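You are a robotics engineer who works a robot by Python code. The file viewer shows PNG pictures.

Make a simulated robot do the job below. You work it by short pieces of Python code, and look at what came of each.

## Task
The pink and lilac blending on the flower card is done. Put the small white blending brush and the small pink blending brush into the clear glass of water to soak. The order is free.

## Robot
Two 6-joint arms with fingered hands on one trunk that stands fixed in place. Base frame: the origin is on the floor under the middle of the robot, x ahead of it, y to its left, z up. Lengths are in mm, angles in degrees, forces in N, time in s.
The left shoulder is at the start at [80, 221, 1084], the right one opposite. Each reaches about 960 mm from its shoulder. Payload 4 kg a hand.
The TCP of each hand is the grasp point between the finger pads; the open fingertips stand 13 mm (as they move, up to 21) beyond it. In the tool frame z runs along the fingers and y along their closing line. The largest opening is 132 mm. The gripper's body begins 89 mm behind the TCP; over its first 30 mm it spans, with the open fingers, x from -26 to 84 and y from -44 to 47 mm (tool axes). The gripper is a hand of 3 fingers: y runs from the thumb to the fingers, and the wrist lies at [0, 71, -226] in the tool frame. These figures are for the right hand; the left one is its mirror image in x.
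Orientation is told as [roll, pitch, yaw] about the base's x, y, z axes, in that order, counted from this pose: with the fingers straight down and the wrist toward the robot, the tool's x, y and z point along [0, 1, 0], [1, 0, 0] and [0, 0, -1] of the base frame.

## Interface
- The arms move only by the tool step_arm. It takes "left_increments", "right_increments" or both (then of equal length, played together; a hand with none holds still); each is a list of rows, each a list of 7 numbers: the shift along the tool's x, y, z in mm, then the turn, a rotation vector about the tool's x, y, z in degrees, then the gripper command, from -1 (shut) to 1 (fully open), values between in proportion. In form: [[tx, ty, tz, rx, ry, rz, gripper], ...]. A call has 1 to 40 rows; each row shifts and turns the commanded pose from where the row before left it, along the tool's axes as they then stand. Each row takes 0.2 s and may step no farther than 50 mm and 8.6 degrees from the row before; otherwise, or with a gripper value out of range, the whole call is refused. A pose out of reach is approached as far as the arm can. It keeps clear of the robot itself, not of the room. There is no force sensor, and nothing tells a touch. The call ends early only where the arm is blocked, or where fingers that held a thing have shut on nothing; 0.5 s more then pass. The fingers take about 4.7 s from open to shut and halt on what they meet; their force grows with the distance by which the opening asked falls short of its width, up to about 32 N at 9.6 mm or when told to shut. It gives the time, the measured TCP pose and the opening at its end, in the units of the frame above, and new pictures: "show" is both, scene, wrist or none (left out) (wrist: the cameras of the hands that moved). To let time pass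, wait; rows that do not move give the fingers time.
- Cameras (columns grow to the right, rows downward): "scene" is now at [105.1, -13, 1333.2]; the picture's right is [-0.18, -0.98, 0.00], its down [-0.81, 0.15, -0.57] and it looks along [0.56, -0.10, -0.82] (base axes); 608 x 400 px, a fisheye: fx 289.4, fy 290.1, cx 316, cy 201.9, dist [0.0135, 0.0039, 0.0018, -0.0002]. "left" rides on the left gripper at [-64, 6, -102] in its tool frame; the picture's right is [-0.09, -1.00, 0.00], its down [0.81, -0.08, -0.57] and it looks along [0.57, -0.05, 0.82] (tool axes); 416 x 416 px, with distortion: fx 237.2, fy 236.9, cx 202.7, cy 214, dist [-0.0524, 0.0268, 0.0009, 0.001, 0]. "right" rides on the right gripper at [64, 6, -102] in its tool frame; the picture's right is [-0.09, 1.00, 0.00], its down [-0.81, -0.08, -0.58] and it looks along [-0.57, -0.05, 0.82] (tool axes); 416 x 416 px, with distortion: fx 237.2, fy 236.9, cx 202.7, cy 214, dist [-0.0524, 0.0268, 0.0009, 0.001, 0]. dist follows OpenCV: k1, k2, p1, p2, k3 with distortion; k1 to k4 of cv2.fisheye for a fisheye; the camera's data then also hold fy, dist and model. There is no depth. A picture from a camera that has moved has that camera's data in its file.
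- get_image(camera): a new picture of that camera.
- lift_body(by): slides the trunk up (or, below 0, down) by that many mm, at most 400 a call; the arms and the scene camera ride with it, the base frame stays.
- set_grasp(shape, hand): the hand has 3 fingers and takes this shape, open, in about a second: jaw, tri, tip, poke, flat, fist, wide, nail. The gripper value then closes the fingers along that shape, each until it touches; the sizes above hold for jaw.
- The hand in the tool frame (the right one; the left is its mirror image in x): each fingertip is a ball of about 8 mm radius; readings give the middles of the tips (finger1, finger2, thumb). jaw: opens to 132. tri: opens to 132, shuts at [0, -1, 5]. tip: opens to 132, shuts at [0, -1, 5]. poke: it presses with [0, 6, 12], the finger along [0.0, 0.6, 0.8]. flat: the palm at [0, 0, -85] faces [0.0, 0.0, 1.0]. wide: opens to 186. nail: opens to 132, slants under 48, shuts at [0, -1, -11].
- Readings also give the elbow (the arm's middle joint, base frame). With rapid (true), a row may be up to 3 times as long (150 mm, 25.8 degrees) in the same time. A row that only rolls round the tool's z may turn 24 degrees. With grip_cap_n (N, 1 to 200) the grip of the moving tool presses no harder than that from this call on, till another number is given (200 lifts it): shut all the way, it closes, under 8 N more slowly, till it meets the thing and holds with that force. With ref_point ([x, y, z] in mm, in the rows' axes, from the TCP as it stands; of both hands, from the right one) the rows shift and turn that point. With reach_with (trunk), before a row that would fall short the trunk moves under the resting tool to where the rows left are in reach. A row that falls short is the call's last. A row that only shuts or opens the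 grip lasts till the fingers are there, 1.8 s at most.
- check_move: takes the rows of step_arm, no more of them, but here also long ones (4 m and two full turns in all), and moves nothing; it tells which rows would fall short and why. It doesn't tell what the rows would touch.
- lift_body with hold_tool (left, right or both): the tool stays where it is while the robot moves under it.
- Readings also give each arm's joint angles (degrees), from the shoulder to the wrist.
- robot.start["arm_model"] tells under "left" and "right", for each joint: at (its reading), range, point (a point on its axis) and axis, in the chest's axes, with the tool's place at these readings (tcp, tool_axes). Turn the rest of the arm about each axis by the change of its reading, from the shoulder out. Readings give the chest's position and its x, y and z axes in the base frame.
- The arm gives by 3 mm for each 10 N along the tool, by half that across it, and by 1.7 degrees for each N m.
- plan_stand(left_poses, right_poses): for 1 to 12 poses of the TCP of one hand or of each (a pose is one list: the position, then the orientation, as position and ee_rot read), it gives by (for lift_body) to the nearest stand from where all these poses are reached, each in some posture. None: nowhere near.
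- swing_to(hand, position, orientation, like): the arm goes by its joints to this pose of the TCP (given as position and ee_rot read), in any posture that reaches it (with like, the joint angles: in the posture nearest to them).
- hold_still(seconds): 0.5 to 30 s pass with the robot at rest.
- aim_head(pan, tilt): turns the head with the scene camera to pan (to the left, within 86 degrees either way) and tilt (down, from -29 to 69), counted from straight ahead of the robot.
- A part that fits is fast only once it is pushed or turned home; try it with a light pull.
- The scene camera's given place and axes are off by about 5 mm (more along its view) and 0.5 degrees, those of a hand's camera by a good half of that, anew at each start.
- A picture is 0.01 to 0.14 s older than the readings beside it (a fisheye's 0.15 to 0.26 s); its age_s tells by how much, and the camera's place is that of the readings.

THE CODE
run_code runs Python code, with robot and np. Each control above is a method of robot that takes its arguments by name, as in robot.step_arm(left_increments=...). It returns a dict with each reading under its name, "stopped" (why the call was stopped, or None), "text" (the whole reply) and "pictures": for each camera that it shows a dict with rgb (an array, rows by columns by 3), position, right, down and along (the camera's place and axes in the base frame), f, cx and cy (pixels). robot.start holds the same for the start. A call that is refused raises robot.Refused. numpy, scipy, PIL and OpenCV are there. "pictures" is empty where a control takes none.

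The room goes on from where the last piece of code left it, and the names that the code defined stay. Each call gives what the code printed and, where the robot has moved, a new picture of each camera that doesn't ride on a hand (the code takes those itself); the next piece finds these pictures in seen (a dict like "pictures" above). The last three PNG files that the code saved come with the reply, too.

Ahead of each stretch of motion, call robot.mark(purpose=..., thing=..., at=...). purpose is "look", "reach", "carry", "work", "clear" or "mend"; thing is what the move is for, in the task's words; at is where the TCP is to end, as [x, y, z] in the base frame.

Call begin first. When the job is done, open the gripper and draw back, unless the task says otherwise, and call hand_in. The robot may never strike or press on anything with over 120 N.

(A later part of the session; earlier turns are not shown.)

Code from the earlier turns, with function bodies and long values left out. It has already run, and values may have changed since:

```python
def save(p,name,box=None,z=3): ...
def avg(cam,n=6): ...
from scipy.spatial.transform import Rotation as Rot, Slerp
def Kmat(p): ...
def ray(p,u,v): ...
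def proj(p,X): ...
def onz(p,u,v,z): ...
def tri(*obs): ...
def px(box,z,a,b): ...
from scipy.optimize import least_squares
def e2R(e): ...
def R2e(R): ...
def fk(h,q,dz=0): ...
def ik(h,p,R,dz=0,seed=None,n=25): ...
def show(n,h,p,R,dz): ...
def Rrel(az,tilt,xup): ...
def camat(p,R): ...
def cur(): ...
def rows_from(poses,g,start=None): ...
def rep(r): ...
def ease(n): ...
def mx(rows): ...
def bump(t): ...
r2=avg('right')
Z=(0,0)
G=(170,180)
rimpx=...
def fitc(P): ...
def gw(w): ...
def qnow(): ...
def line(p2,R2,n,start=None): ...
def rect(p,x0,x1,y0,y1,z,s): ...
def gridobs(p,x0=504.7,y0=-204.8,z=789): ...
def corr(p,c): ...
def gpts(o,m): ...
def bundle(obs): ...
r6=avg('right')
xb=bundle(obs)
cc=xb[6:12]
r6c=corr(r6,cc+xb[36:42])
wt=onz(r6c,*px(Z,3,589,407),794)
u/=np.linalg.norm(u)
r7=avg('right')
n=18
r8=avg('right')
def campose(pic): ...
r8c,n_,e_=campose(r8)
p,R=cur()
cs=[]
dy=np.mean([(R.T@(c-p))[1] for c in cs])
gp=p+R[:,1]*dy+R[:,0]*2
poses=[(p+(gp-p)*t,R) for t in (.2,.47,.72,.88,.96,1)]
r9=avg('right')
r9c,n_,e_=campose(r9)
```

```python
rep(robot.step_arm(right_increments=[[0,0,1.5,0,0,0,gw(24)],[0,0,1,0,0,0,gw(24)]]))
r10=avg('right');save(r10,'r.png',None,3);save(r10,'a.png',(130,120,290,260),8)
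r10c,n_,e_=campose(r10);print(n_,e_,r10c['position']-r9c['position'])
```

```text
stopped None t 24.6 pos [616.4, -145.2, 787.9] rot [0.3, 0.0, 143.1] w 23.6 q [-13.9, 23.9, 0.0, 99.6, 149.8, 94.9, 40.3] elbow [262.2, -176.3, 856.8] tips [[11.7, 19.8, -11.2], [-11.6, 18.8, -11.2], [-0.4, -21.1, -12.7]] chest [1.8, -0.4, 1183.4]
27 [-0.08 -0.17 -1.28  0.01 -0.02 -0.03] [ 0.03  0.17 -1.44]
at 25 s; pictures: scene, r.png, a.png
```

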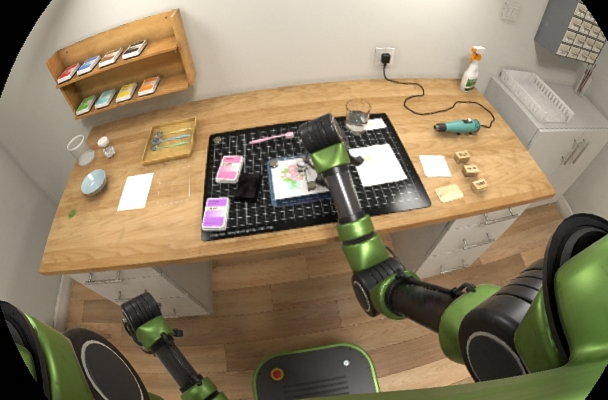

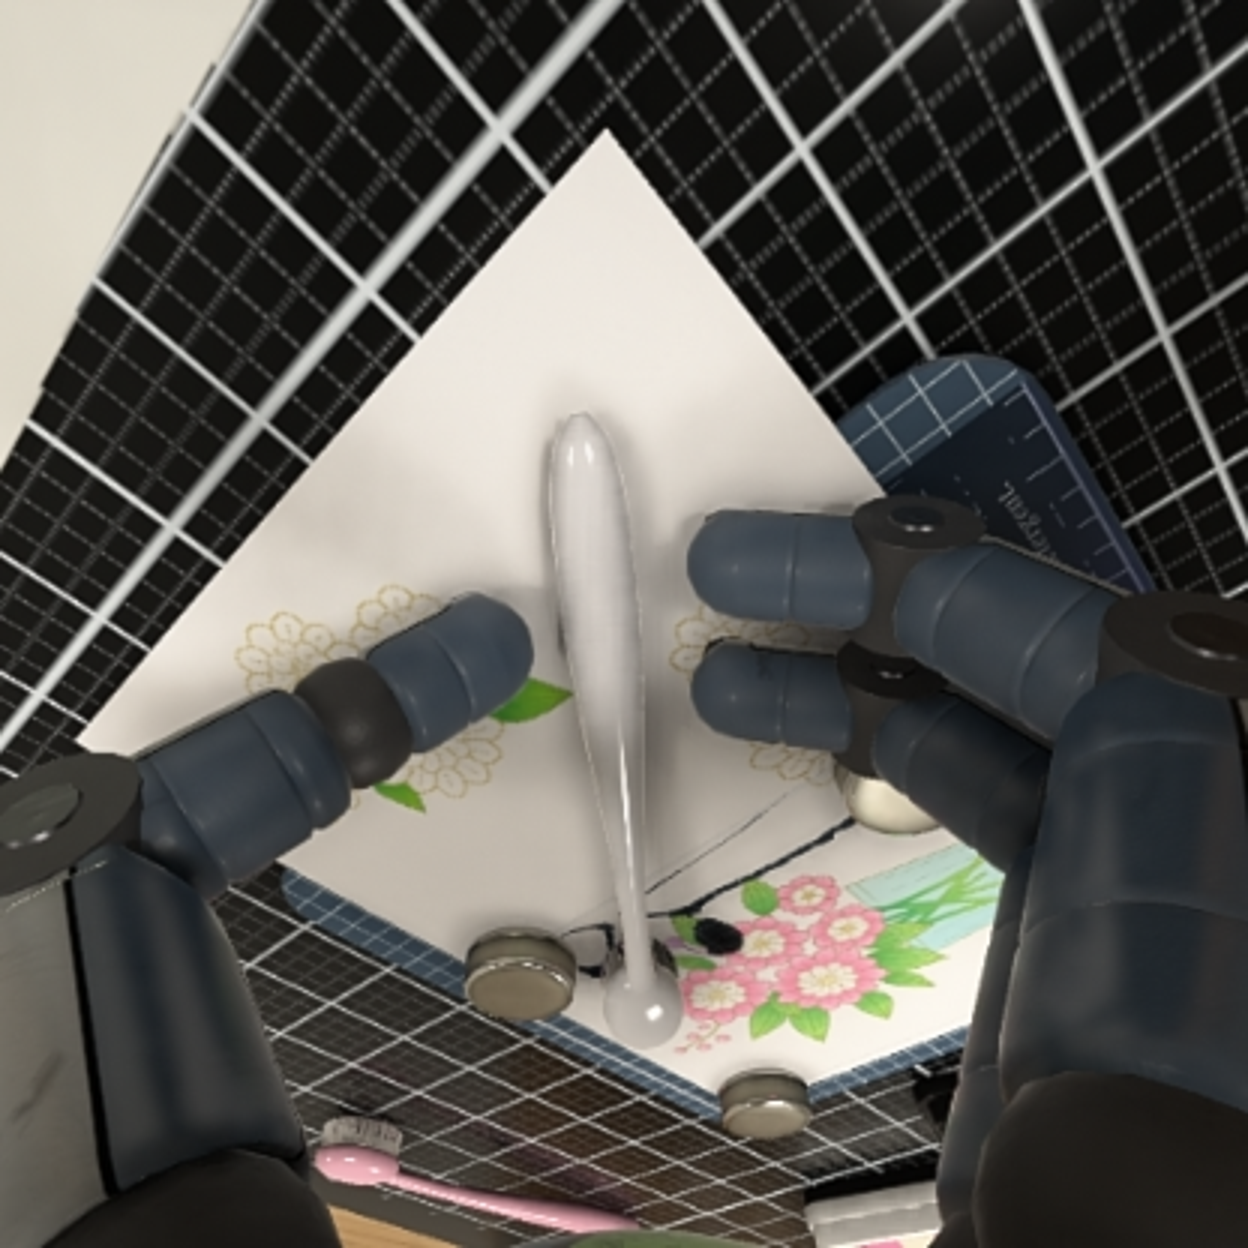

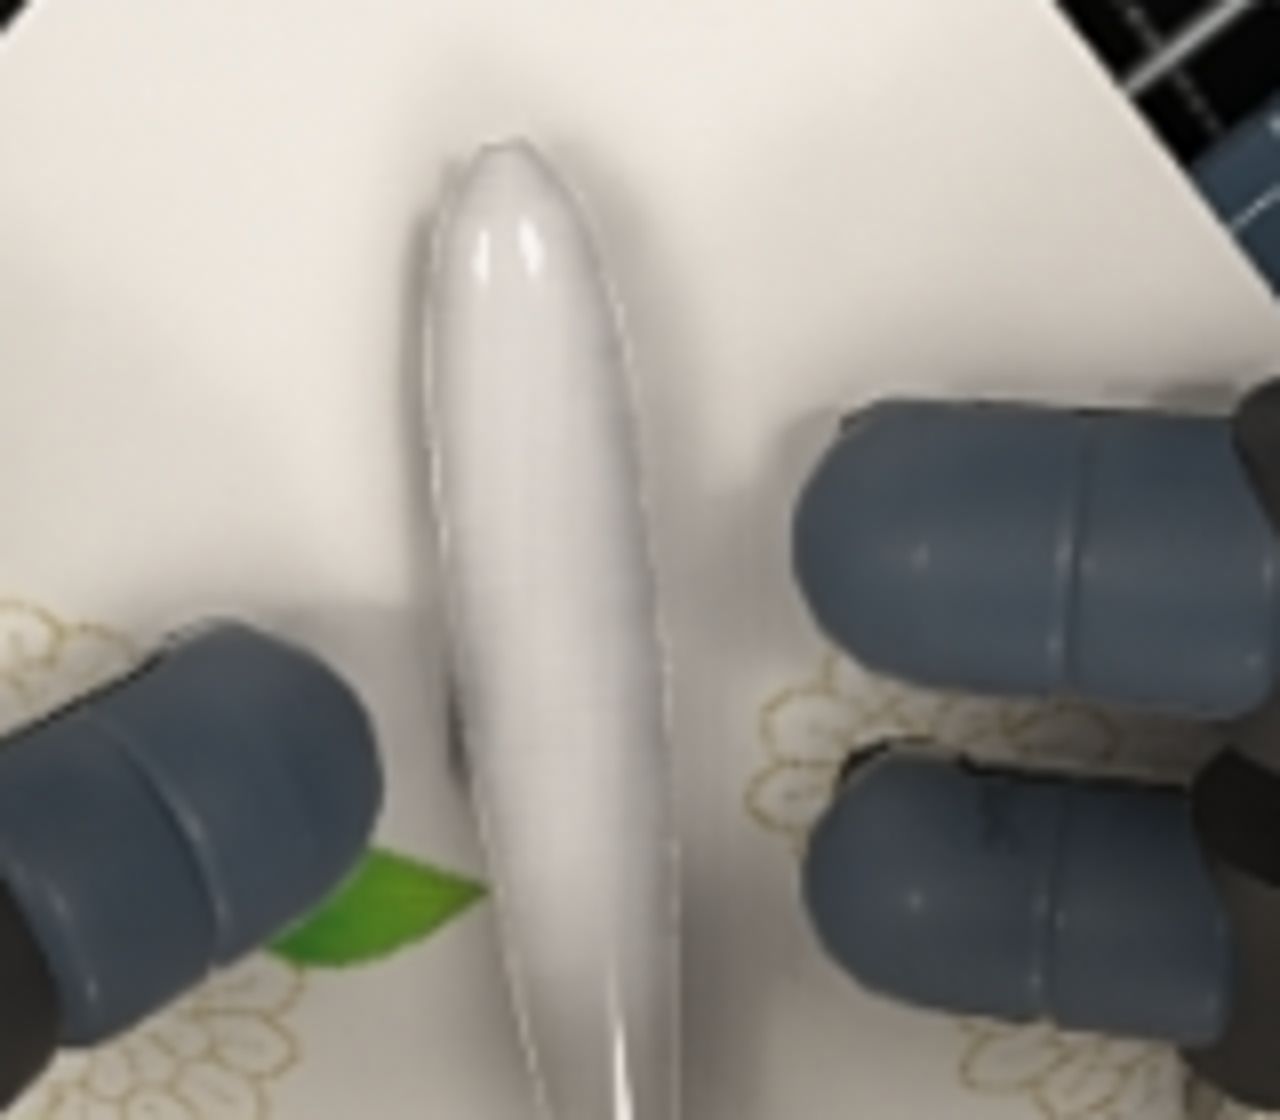

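```python
rep(robot.step_arm(right_increments=[[0,0,0,0,0,0,-1]],grip_cap_n=5))
r11=avg('right');save(r11,'r.png',None,3);save(r11,'a.png',(130,120,290,260),8)
```

```text
stopped None t 26.0 pos [616.8, -145.3, 788.4] rot [0.2, 0.1, 143.1] w 4.7 q [-13.8, 24.0, 0.0, 99.6, 149.9, 94.9, 40.3] elbow [261.8, -176.5, 856.9] tips [[11.9, 10.3, -10.5], [-12.2, 10.9, -11.5], [-0.3, -12.2, -11.6]] chest [1.8, -0.4, 1183.4]
at 26 s; pictures: scene, r.png, a.png
```

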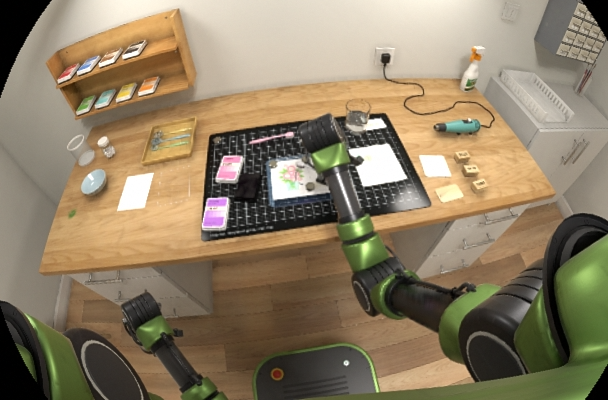

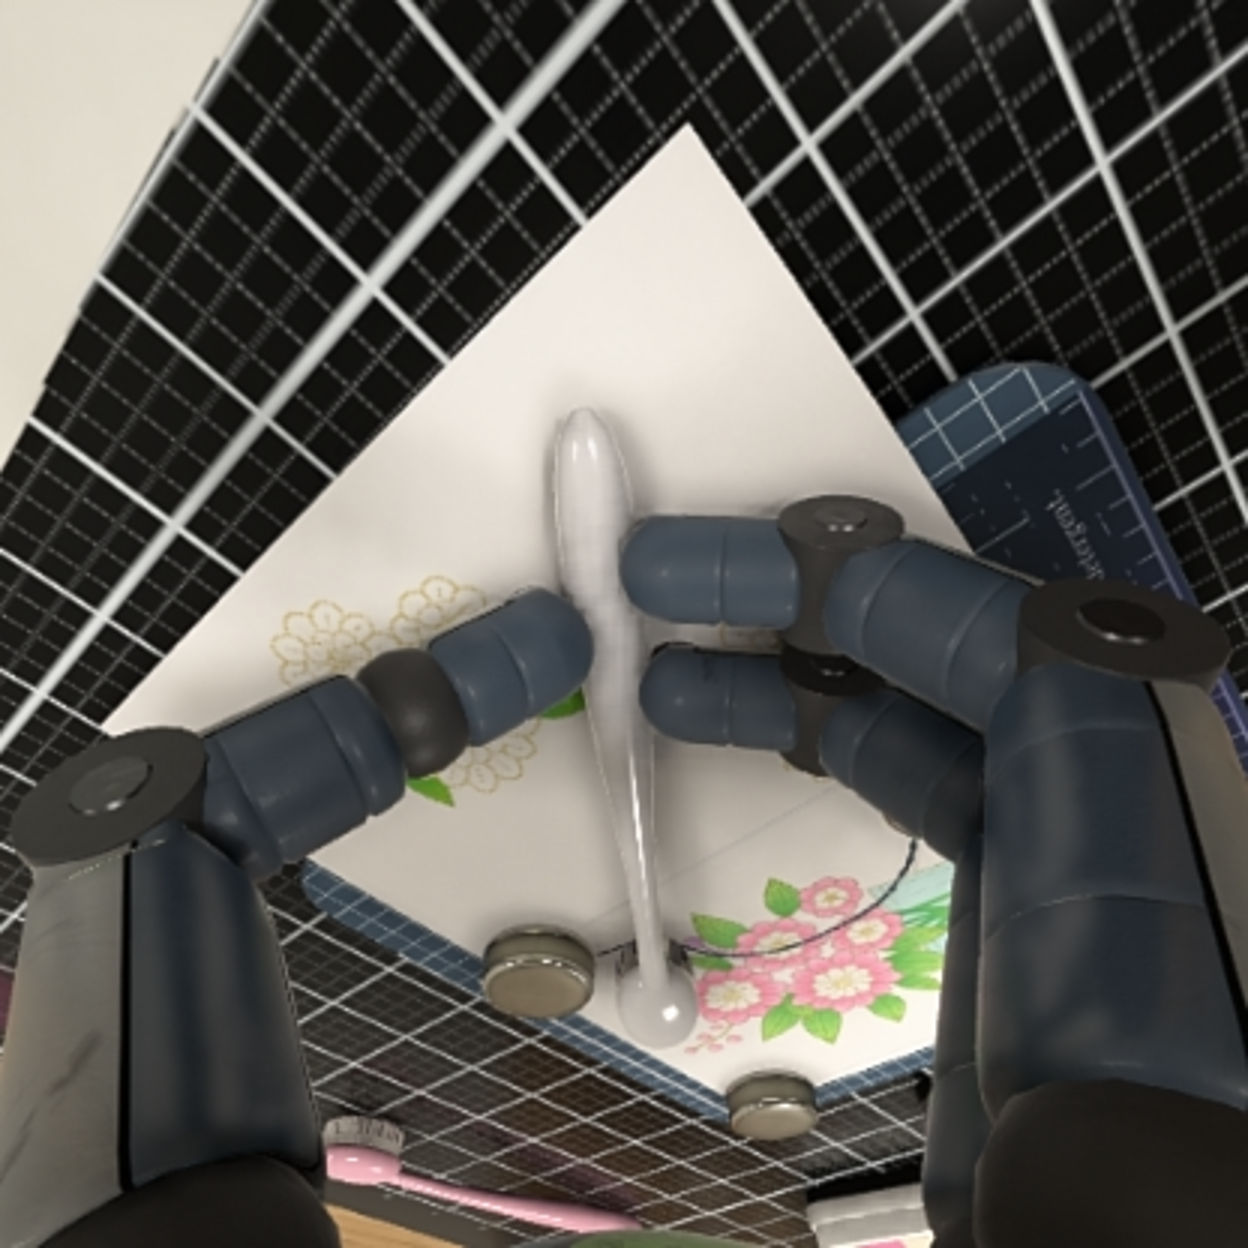

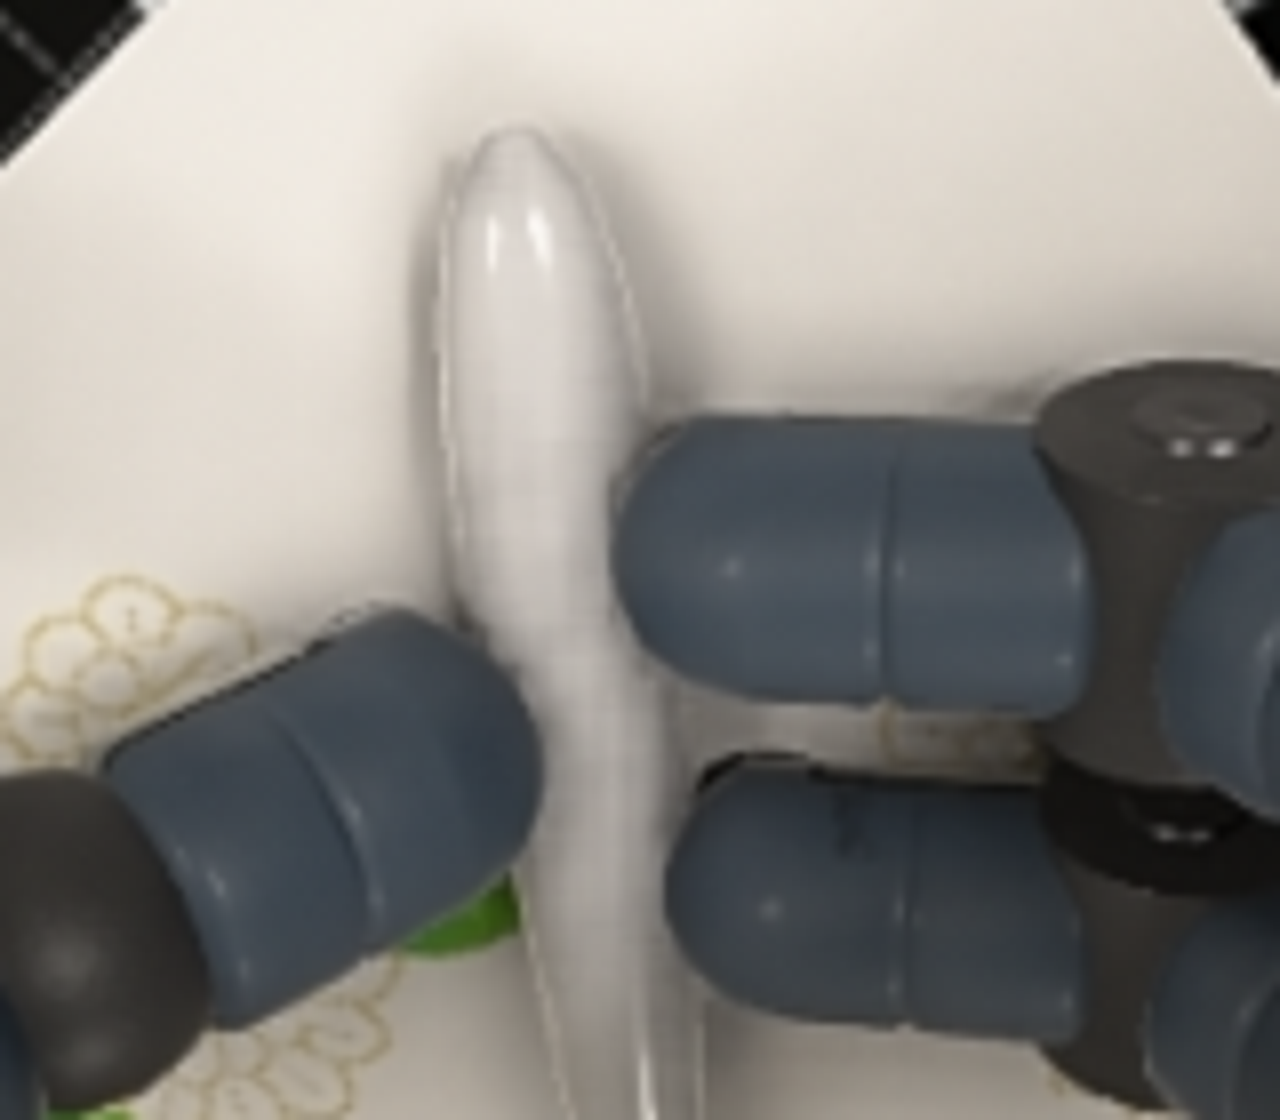

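```python
robot.mark(purpose='carry',thing='small white blending brush',at=[617,-145,828])
rep(robot.step_arm(right_increments=[[0,0,-8,0,0,0,-1]]*5))
r12=avg('right');save(r12,'r.png',None,3);save(r12,'a.png',(130,120,290,260),8)
```

```text
stopped None t 27.6 pos [618.0, -146.8, 827.9] rot [0.2, 0.1, 143.1] w 4.3 q [-13.8, 27.1, 0.0, 102.2, 149.5, 99.8, 37.3] elbow [280.4, -173.5, 867.9] tips [[11.9, 10.3, -10.5], [-12.2, 10.2, -10.9], [0.4, -10.1, -12.0]] chest [2.0, -0.4, 1183.4]
at 28 s; pictures: scene, r.png, a.png
```

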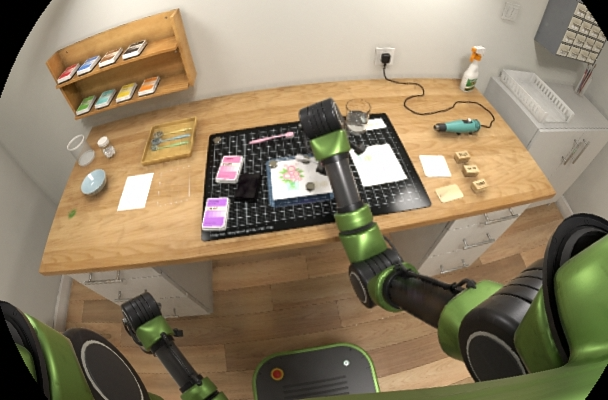

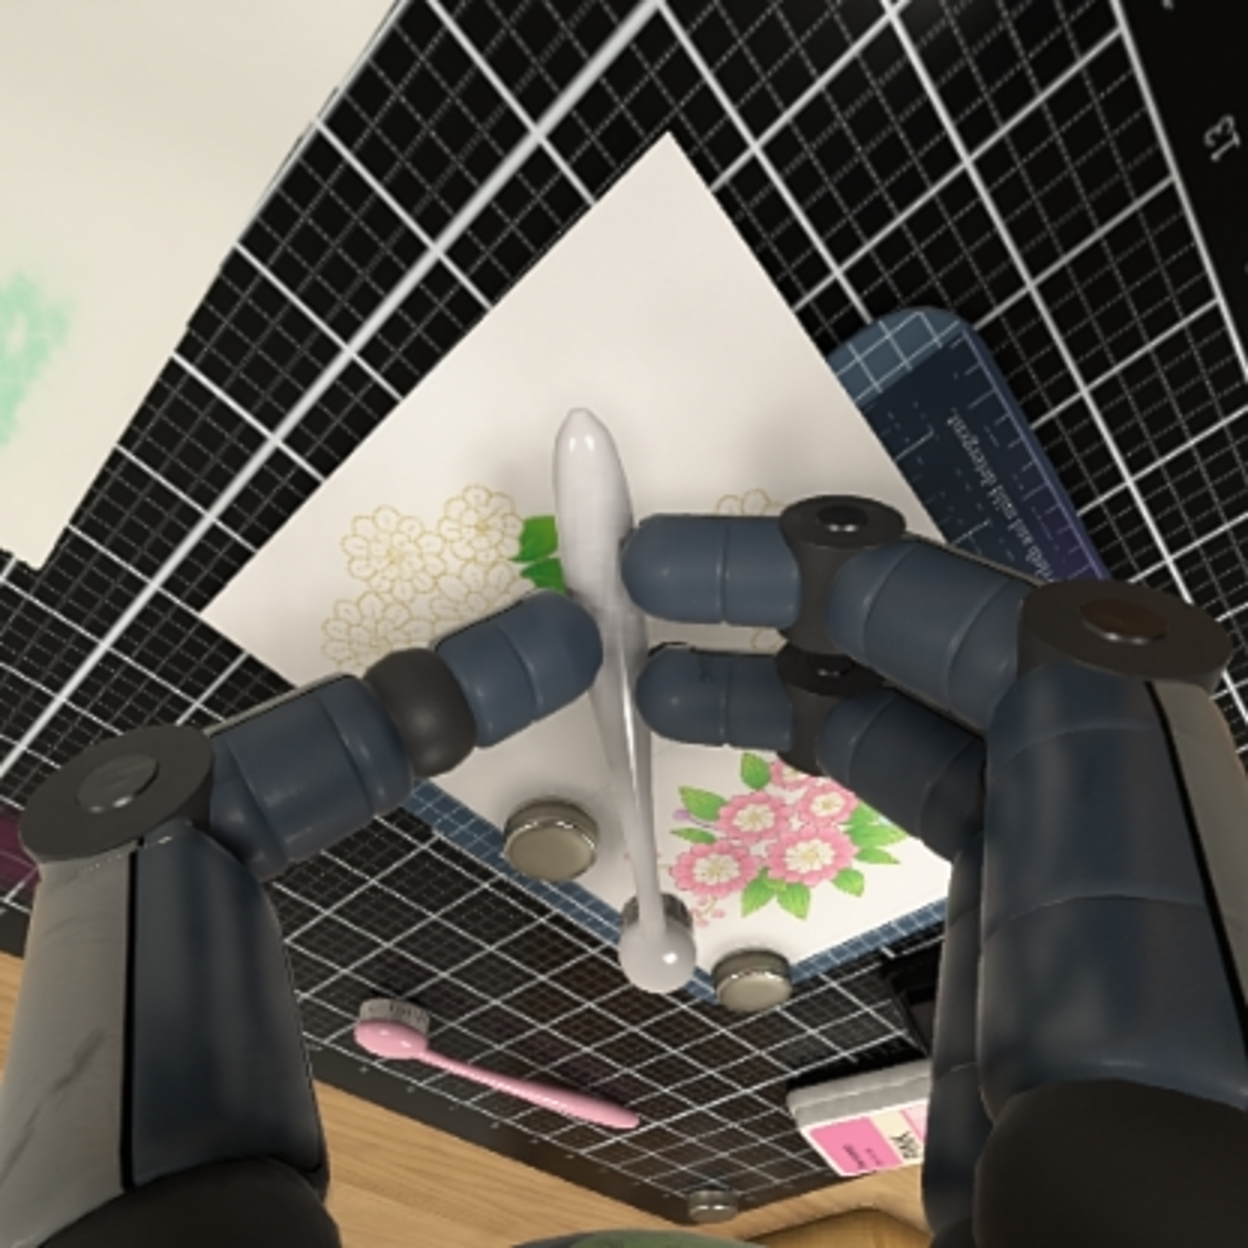

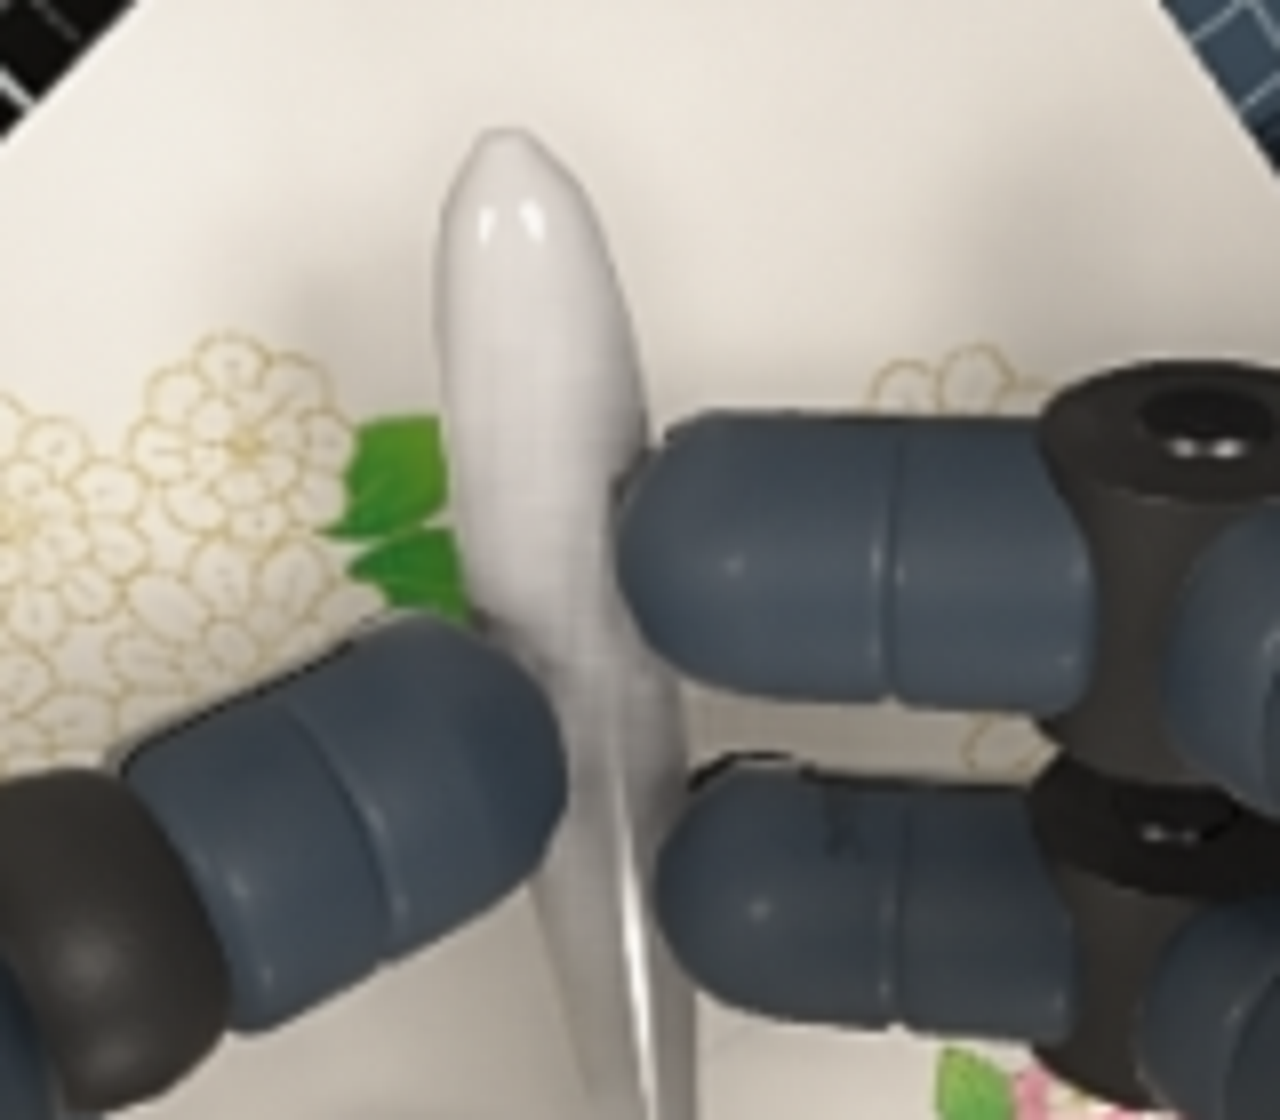

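```python
from scipy.optimize import brentq
def toolcam():
    p,R=cur();c=corr(robot.get_image(camera='right')['pictures']['right'],cc)
    c.update(position=R.T@(c['position']-p),right=R.T@c['right'],down=R.T@c['down'],along=R.T@c['along']);return c
TC=toolcam();print(TC['position'])
def headpos(tail,u,v,L=148):
    o,d=ray(TC,u,v);t=brentq(lambda t:np.linalg.norm(o+d*t-tail)-L,110,400);return o+d*t
tl=onz(TC,*px(Z,3,580,408),-6);print('tail',tl,'head before',headpos(tl,*px(Z,3,662,1048)),'now',headpos(tl,*px(Z,3,661,993)))
rep(robot.hold_still(seconds=1.0))
r13=avg('right')
im=np.hstack([r12['rgb'][125:345,170:250],r13['rgb'][125:345,170:250]]);save({'rgb':im},'a.png',None,6)
```

```text
[  61.77    5.18 -102.96]
tail [33.3  -1.04 -6.  ] head before [-113.87    1.48  -21.42] now [-114.66    2.09   -7.4 ]
stopped None t 28.6 pos [618.0, -146.8, 827.7] rot [0.2, 0.0, 143.1] w 4.3 q [-13.8, 27.1, 0.0, 102.1, 149.5, 99.8, 37.3] elbow [280.4, -173.5, 867.9] tips [[11.9, 10.3, -10.5], [-12.2, 10.2, -10.9], [0.4, -10.1, -12.0]] chest [2.0, -0.4, 1183.4]
at 29 s; pictures: scene, a.png
```

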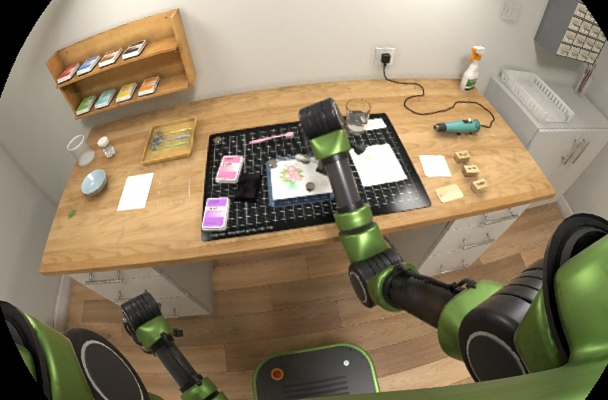

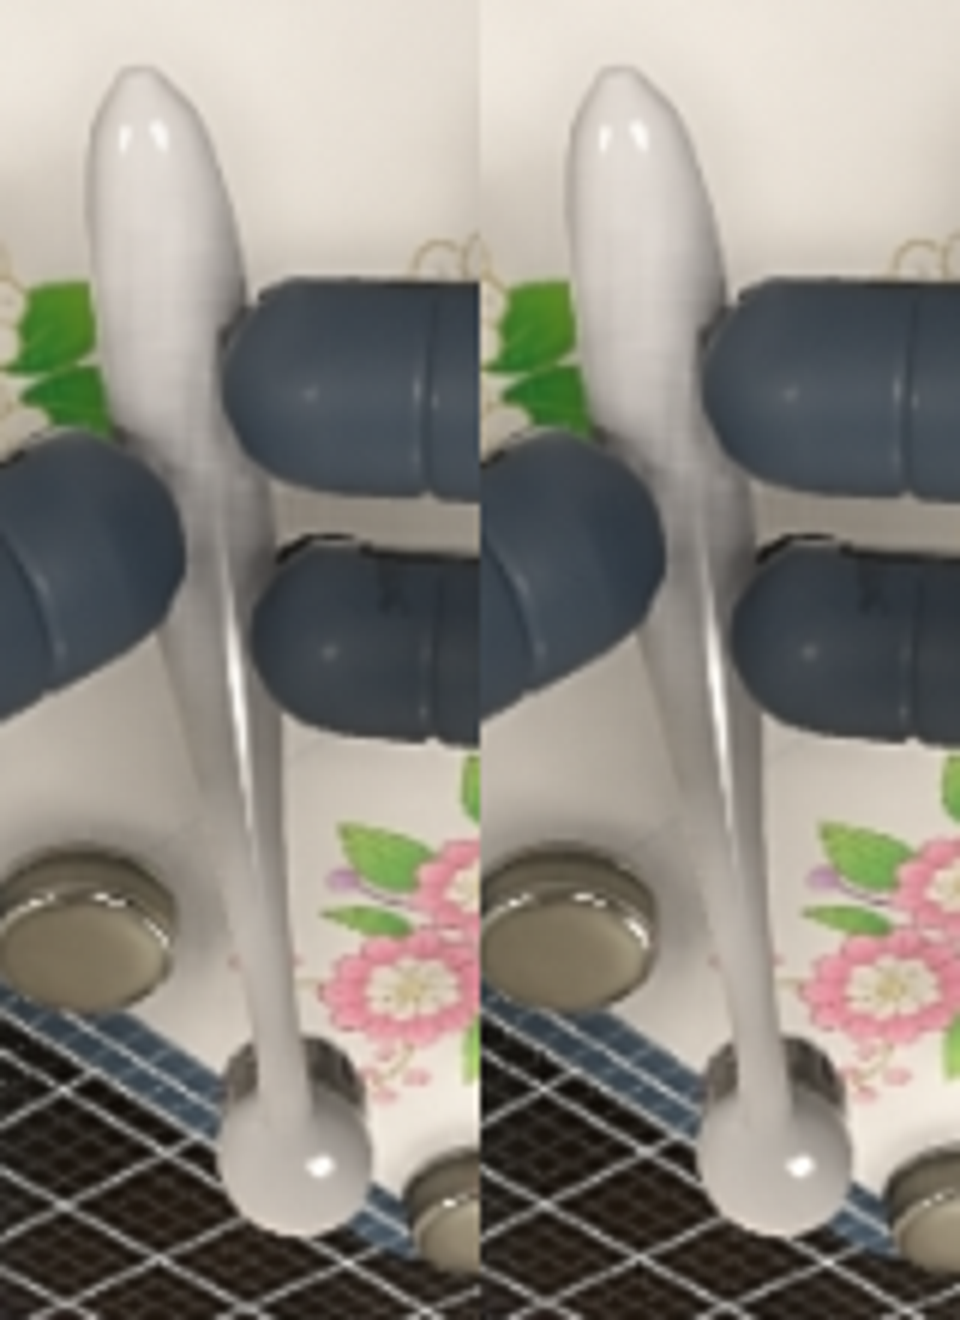

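```python
r2c=corr(r2,cc+xb[18:24])
for z in (880,884,888): print(z,fitc([onz(r2c,*px(G,12,*q),z) for q in rimpx]))
print('base',fitc([onz(r2c,*px(G,12,*q),789) for q in [(530,180),(580,157),(640,160),(700,183),(760,232),(803,300),(812,360)]]))
GC=np.array([819,-276.]);HW=np.array([-115,2,-3.])
def sim(poses,pt=None):
    q=qnow()
    for p_,R_ in poses:
        q,e=ik('right',p_,R_,100,seed=q);s=''
        if pt is not None: h=p_+R_@pt;s=f'head {h.round(0)} d {np.linalg.norm(h[:2]-GC):.0f}'
        print(p_.round(0),q.round(0),round(e,1),s)
Ra=Rrel(-52,12,1);pa=np.r_[GC,910]-Ra@HW;print(pa)
p,R=cur();sl=Slerp([0,1],Rot.from_matrix([R,Ra]))
poses=[]
for t in ease(20):
    P=p+(pa-p)*t**1.25;P[2]=p[2]+(pa[2]-p[2])*(1-(1-t)**2.2);poses.append((P,sl(min(t,1)).as_matrix()))
sim(poses+[(pa-[0,0,55],Ra),(pa-[0,0,110],Ra)],HW)
rows=rows_from(poses,-1);print(mx(rows),robot.check_move(right_increments=rows)['text'])
```

```text
880 (array([ 822.31, -275.63]), np.float64(39.2), np.float64(0.52))
884 (array([ 818.16, -275.45]), np.float64(38.7), np.float64(0.51))
888 (array([ 814.01, -275.28]), np.float64(38.2), np.float64(0.5))
base (array([ 818.46, -277.3 ]), np.float64(31.2), np.float64(0.37))
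[ 837.1  -295.92 1021.86]
[ 621. -149.  840.] [-14.  28.   0. 102. 148. 100.  34.] 0.0 head [685. -53. 838.] d 260
[ 625. -152.  854.] [-15.  30.   0. 101. 146. 100.  31.] 0.0 head [686. -54. 848.] d 259
[ 631. -156.  870.] [-15.  31.   0. 101. 145.  99.  27.] 0.0 head [688. -56. 858.] d 256
[ 639. -161.  887.] [-16.  33.   0. 100. 143.  98.  22.] 0.0 head [690. -60. 868.] d 252
[ 648. -167.  904.] [-16.  35.   0.  99. 141.  97.  17.] 0.0 head [693. -65. 878.] d 246
[ 658. -174.  921.] [-17.  36.   0.  98. 140.  95.  12.] 0.0 head [698. -72. 887.] d 237
[ 670. -182.  938.] [-17.  37.   0.  97. 138.  92.   6.] 0.0 head [703. -81. 895.] d 227
[ 683. -191.  953.] [-17.  39.   0.  96. 138.  89.   1.] 0.0 head [709. -91. 901.] d 215
[ 696. -200.  967.] [-17.  39.   0.  95. 137.  86.  -5.] 0.0 head [ 716. -104.  907.] d 201
[ 710. -209.  980.] [-16.  40.   0.  94. 137.  82. -10.] 0.0 head [ 724. -118.  911.] d 184
[ 725. -219.  990.] [-16.  40.   0.  94. 138.  78. -16.] 0.0 head [ 733. -134.  914.] d 166
[ 740. -230.  999.] [-15.  40.   0.  93. 139.  74. -21.] 0.0 head [ 742. -151.  915.] d 147
[ 754. -240. 1006.] [-14.  40.   0.  92. 140.  70. -27.] 0.0 head [ 752. -169.  916.] d 127
[ 769. -249. 1012.] [-13.  39.   0.  91. 142.  65. -32.] 0.0 head [ 762. -187.  916.] d 106
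[ 783. -259. 1016.] [-12.  39.   0.  90. 144.  61. -38.] 0.0 head [ 773. -204.  915.] d 85
[ 796. -268. 1019.] [-10.  39.   0.  89. 146.  57. -43.] 0.0 head [ 783. -222.  914.] d 65
[ 809. -277. 1020.] [ -9.  38.   0.  88. 149.  54. -48.] 0.0 head [ 794. -238.  913.] d 46
[ 820. -284. 1021.] [ -8.  38.   0.  87. 151.  50. -53.] 0.0 head [ 803. -253.  912.] d 28
[ 829. -291. 1022.] [ -6.  38.   0.  86. 154.  48. -58.] 0.0 head [ 812. -266.  911.] d 13
[ 837. -296. 1022.] [ -6.  38.   0.  85. 156.  45. -62.] 0.0 head [ 819. -276.  910.] d 0
[ 837. -296.  967.] [ -6.  34.   0.  81. 153.  39. -58.] 0.0 head [ 819. -276.  855.] d 0
[ 837. -296.  912.] [ -6.  32.   0.  76. 147.  32. -51.] 0.0 head [ 819. -276.  800.] d 0
(20, np.float64(21.7), np.float64(6.5)) every row is in reach
right fingertips at the last pose, as now bent (base frame): [[822.0, -294.0, 1037.0], [819.0, -290.0, 1013.0], [835.0, -279.0, 1025.0]]
at 29 s; pictures: scene
```

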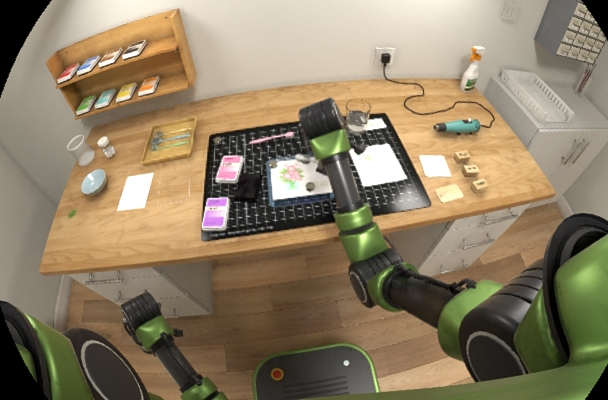

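```python
robot.mark(purpose='carry',thing='small white blending brush',at=list(pa))
rep(robot.step_arm(right_increments=rows))
r14=avg('right');s14=avg('scene');save(r14,'r.png',None,3);save(s14,'s.png',(290,30,420,160),8)
```

```text
stopped None t 33.0 pos [834.7, -295.1, 1022.2] rot [78.4, 0.4, -142.1] w 4.3 q [-5.8, 37.5, 0.0, 86.3, 155.6, 45.4, -61.9] elbow [339.2, -194.8, 910.9] tips [[11.9, 10.3, -10.5], [-12.2, 10.2, -10.9], [0.1, -10.4, -11.8]] chest [2.5, -0.6, 1183.4]
at 33 s; pictures: scene, r.png, s.png
```

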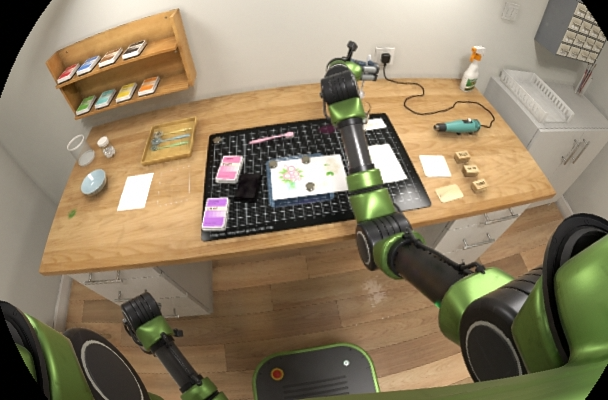

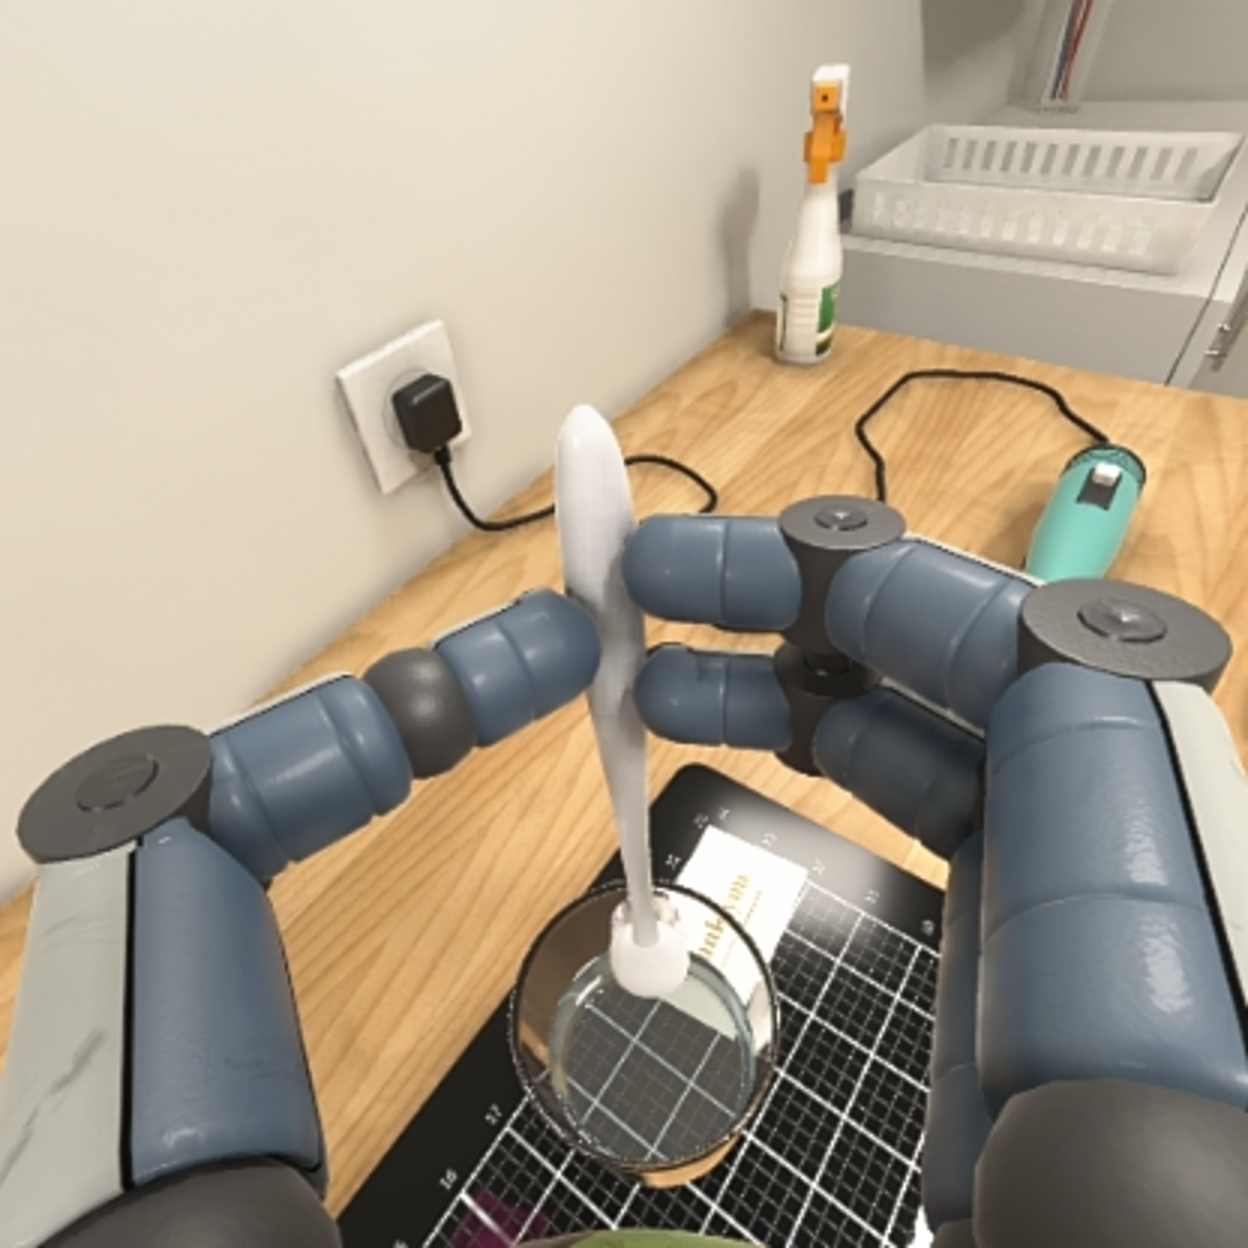

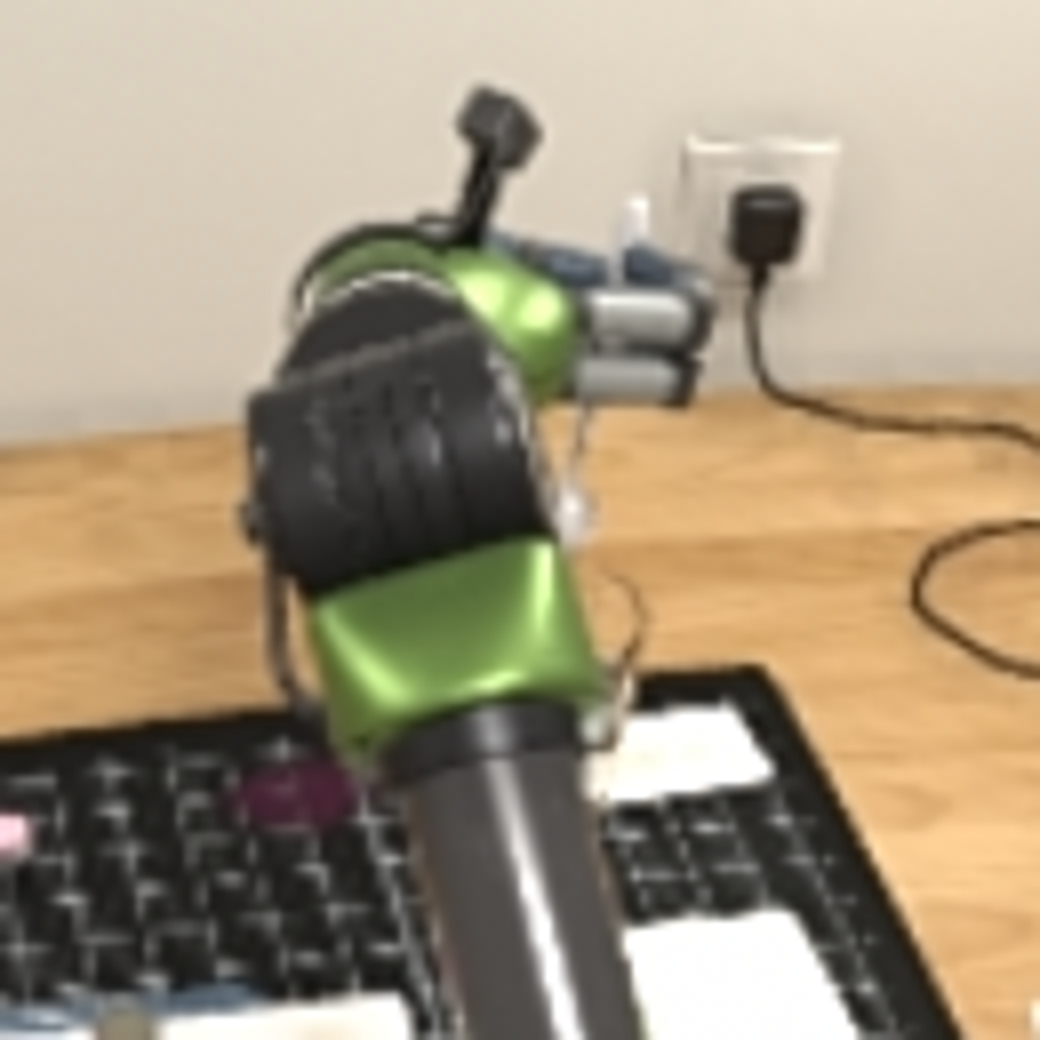

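```python
r14c=corr(r14,cc)
rim2=[(512,1020),(520,970),(548,922),(595,890),(690,891),(735,925),(764,970),(776,1030),(766,1090),(730,1140),(660,1171),(600,1160),(550,1122),(522,1075)]
for z in (878,882,886,890): print(z,fitc([onz(r14c,*px(Z,3,*q),z) for q in rim2]),fitc([onz(r2c,*px(G,12,*q),z) for q in rimpx]))
p,R=cur();tl=onz(TC,*px(Z,3,581,405),-6);h=headpos(tl,*px(Z,3,652,997));print(h,p+R@h)
print(tri((r14c,*px(Z,3,652,997)),(s14,*px((290,30),8,570,545))))
print('water',[ (z,fitc([onz(r14c,*px(Z,3,*q),z) for q in [(550,1050),(562,998),(595,960),(700,955),(738,992),(755,1050),(746,1110),(660,1163),(575,1127)]])) for z in (830,840,850,860)])
save(r14,'a.png',(160,280,275,405),9)
```

```text
878 (array([ 825.25, -272.09]), np.float64(39.3), np.float64(0.62)) (array([ 824.39, -275.72]), np.float64(39.5), np.float64(0.52))
882 (array([ 824.39, -271.31]), np.float64(38.6), np.float64(0.61)) (array([ 820.24, -275.54]), np.float64(39.0), np.float64(0.51))
886 (array([ 823.54, -270.52]), np.float64(37.9), np.float64(0.6)) (array([ 816.08, -275.37]), np.float64(38.5), np.float64(0.51))
890 (array([ 822.68, -269.74]), np.float64(37.2), np.float64(0.59)) (array([ 811.93, -275.19]), np.float64(37.9), np.float64(0.5))
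[-114.28   -0.24   -8.52] [ 816.25 -269.76  911.97]
(array([ 814.2, -274.6,  919.7]), [7.2, 7.2])
water [(830, (array([ 826.13, -274.04]), np.float64(35.6), np.float64(0.46))), (840, (array([ 824.33, -272.36]), np.float64(34.3), np.float64(0.45))), (850, (array([ 822.54, -270.68]), np.float64(33.0), np.float64(0.43))), (860, (array([ 820.75, -269.  ]), np.float64(31.7), np.float64(0.41)))]
at 33 s; pictures: a.png
```

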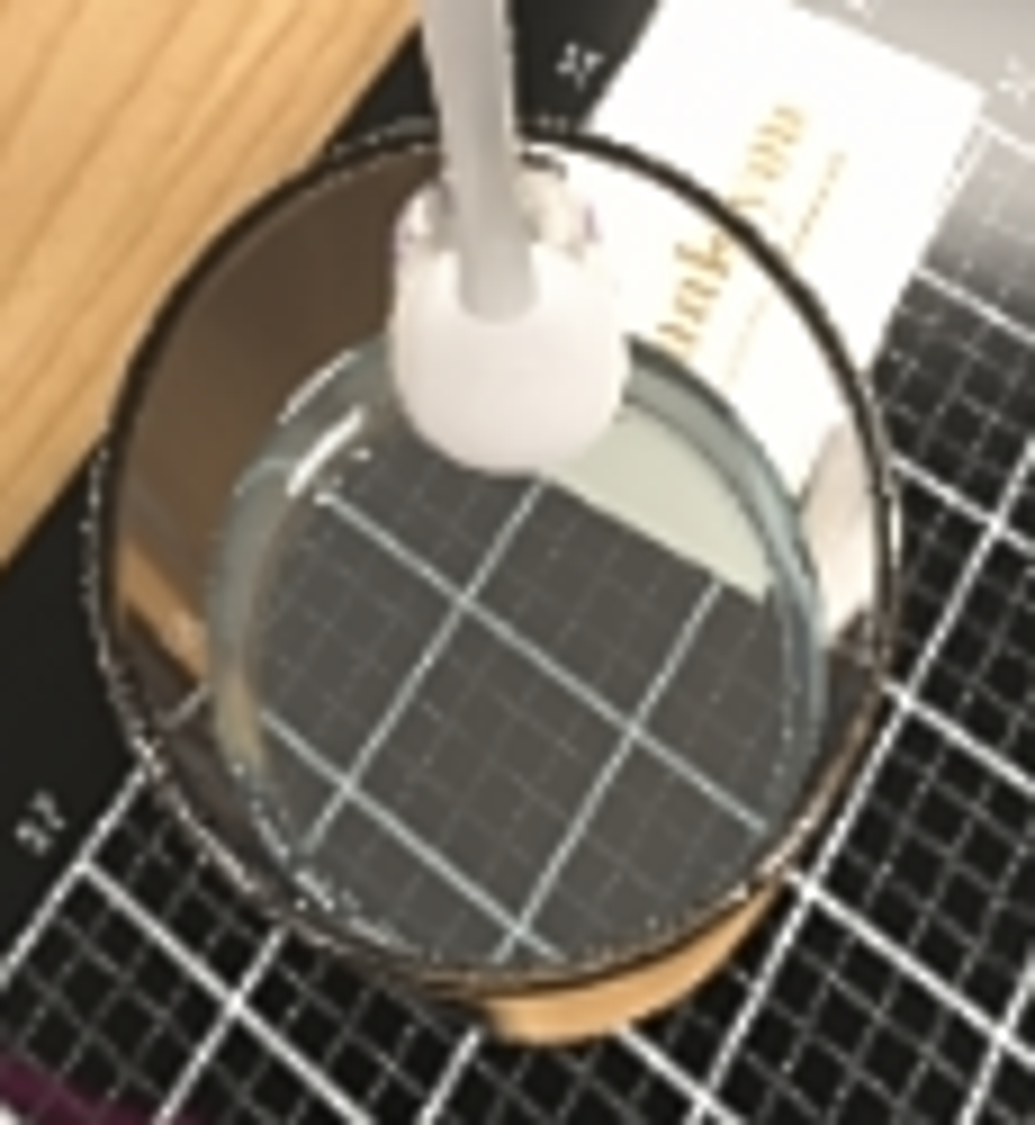

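```python
GC=np.array([823,-274.])
p,R=cur();pb=p+[1.5,0.5,-110]
robot.mark(purpose='carry',thing='small white blending brush',at=list(pb))
rep(robot.step_arm(right_increments=rows_from(line(pb,R,10),-1)))
r15=avg('right');save(r15,'r.png',None,3)
```

```text
stopped None t 35.6 pos [836.8, -294.6, 913.3] rot [78.0, -0.1, -142.1] w 4.3 q [-5.8, 31.8, 0.0, 77.2, 147.2, 32.7, -51.0] elbow [308.5, -198.6, 883.3] tips [[11.9, 10.3, -10.5], [-12.2, 10.2, -10.9], [0.1, -10.4, -11.8]] chest [2.3, -0.6, 1183.4]
at 36 s; pictures: scene, r.png
```

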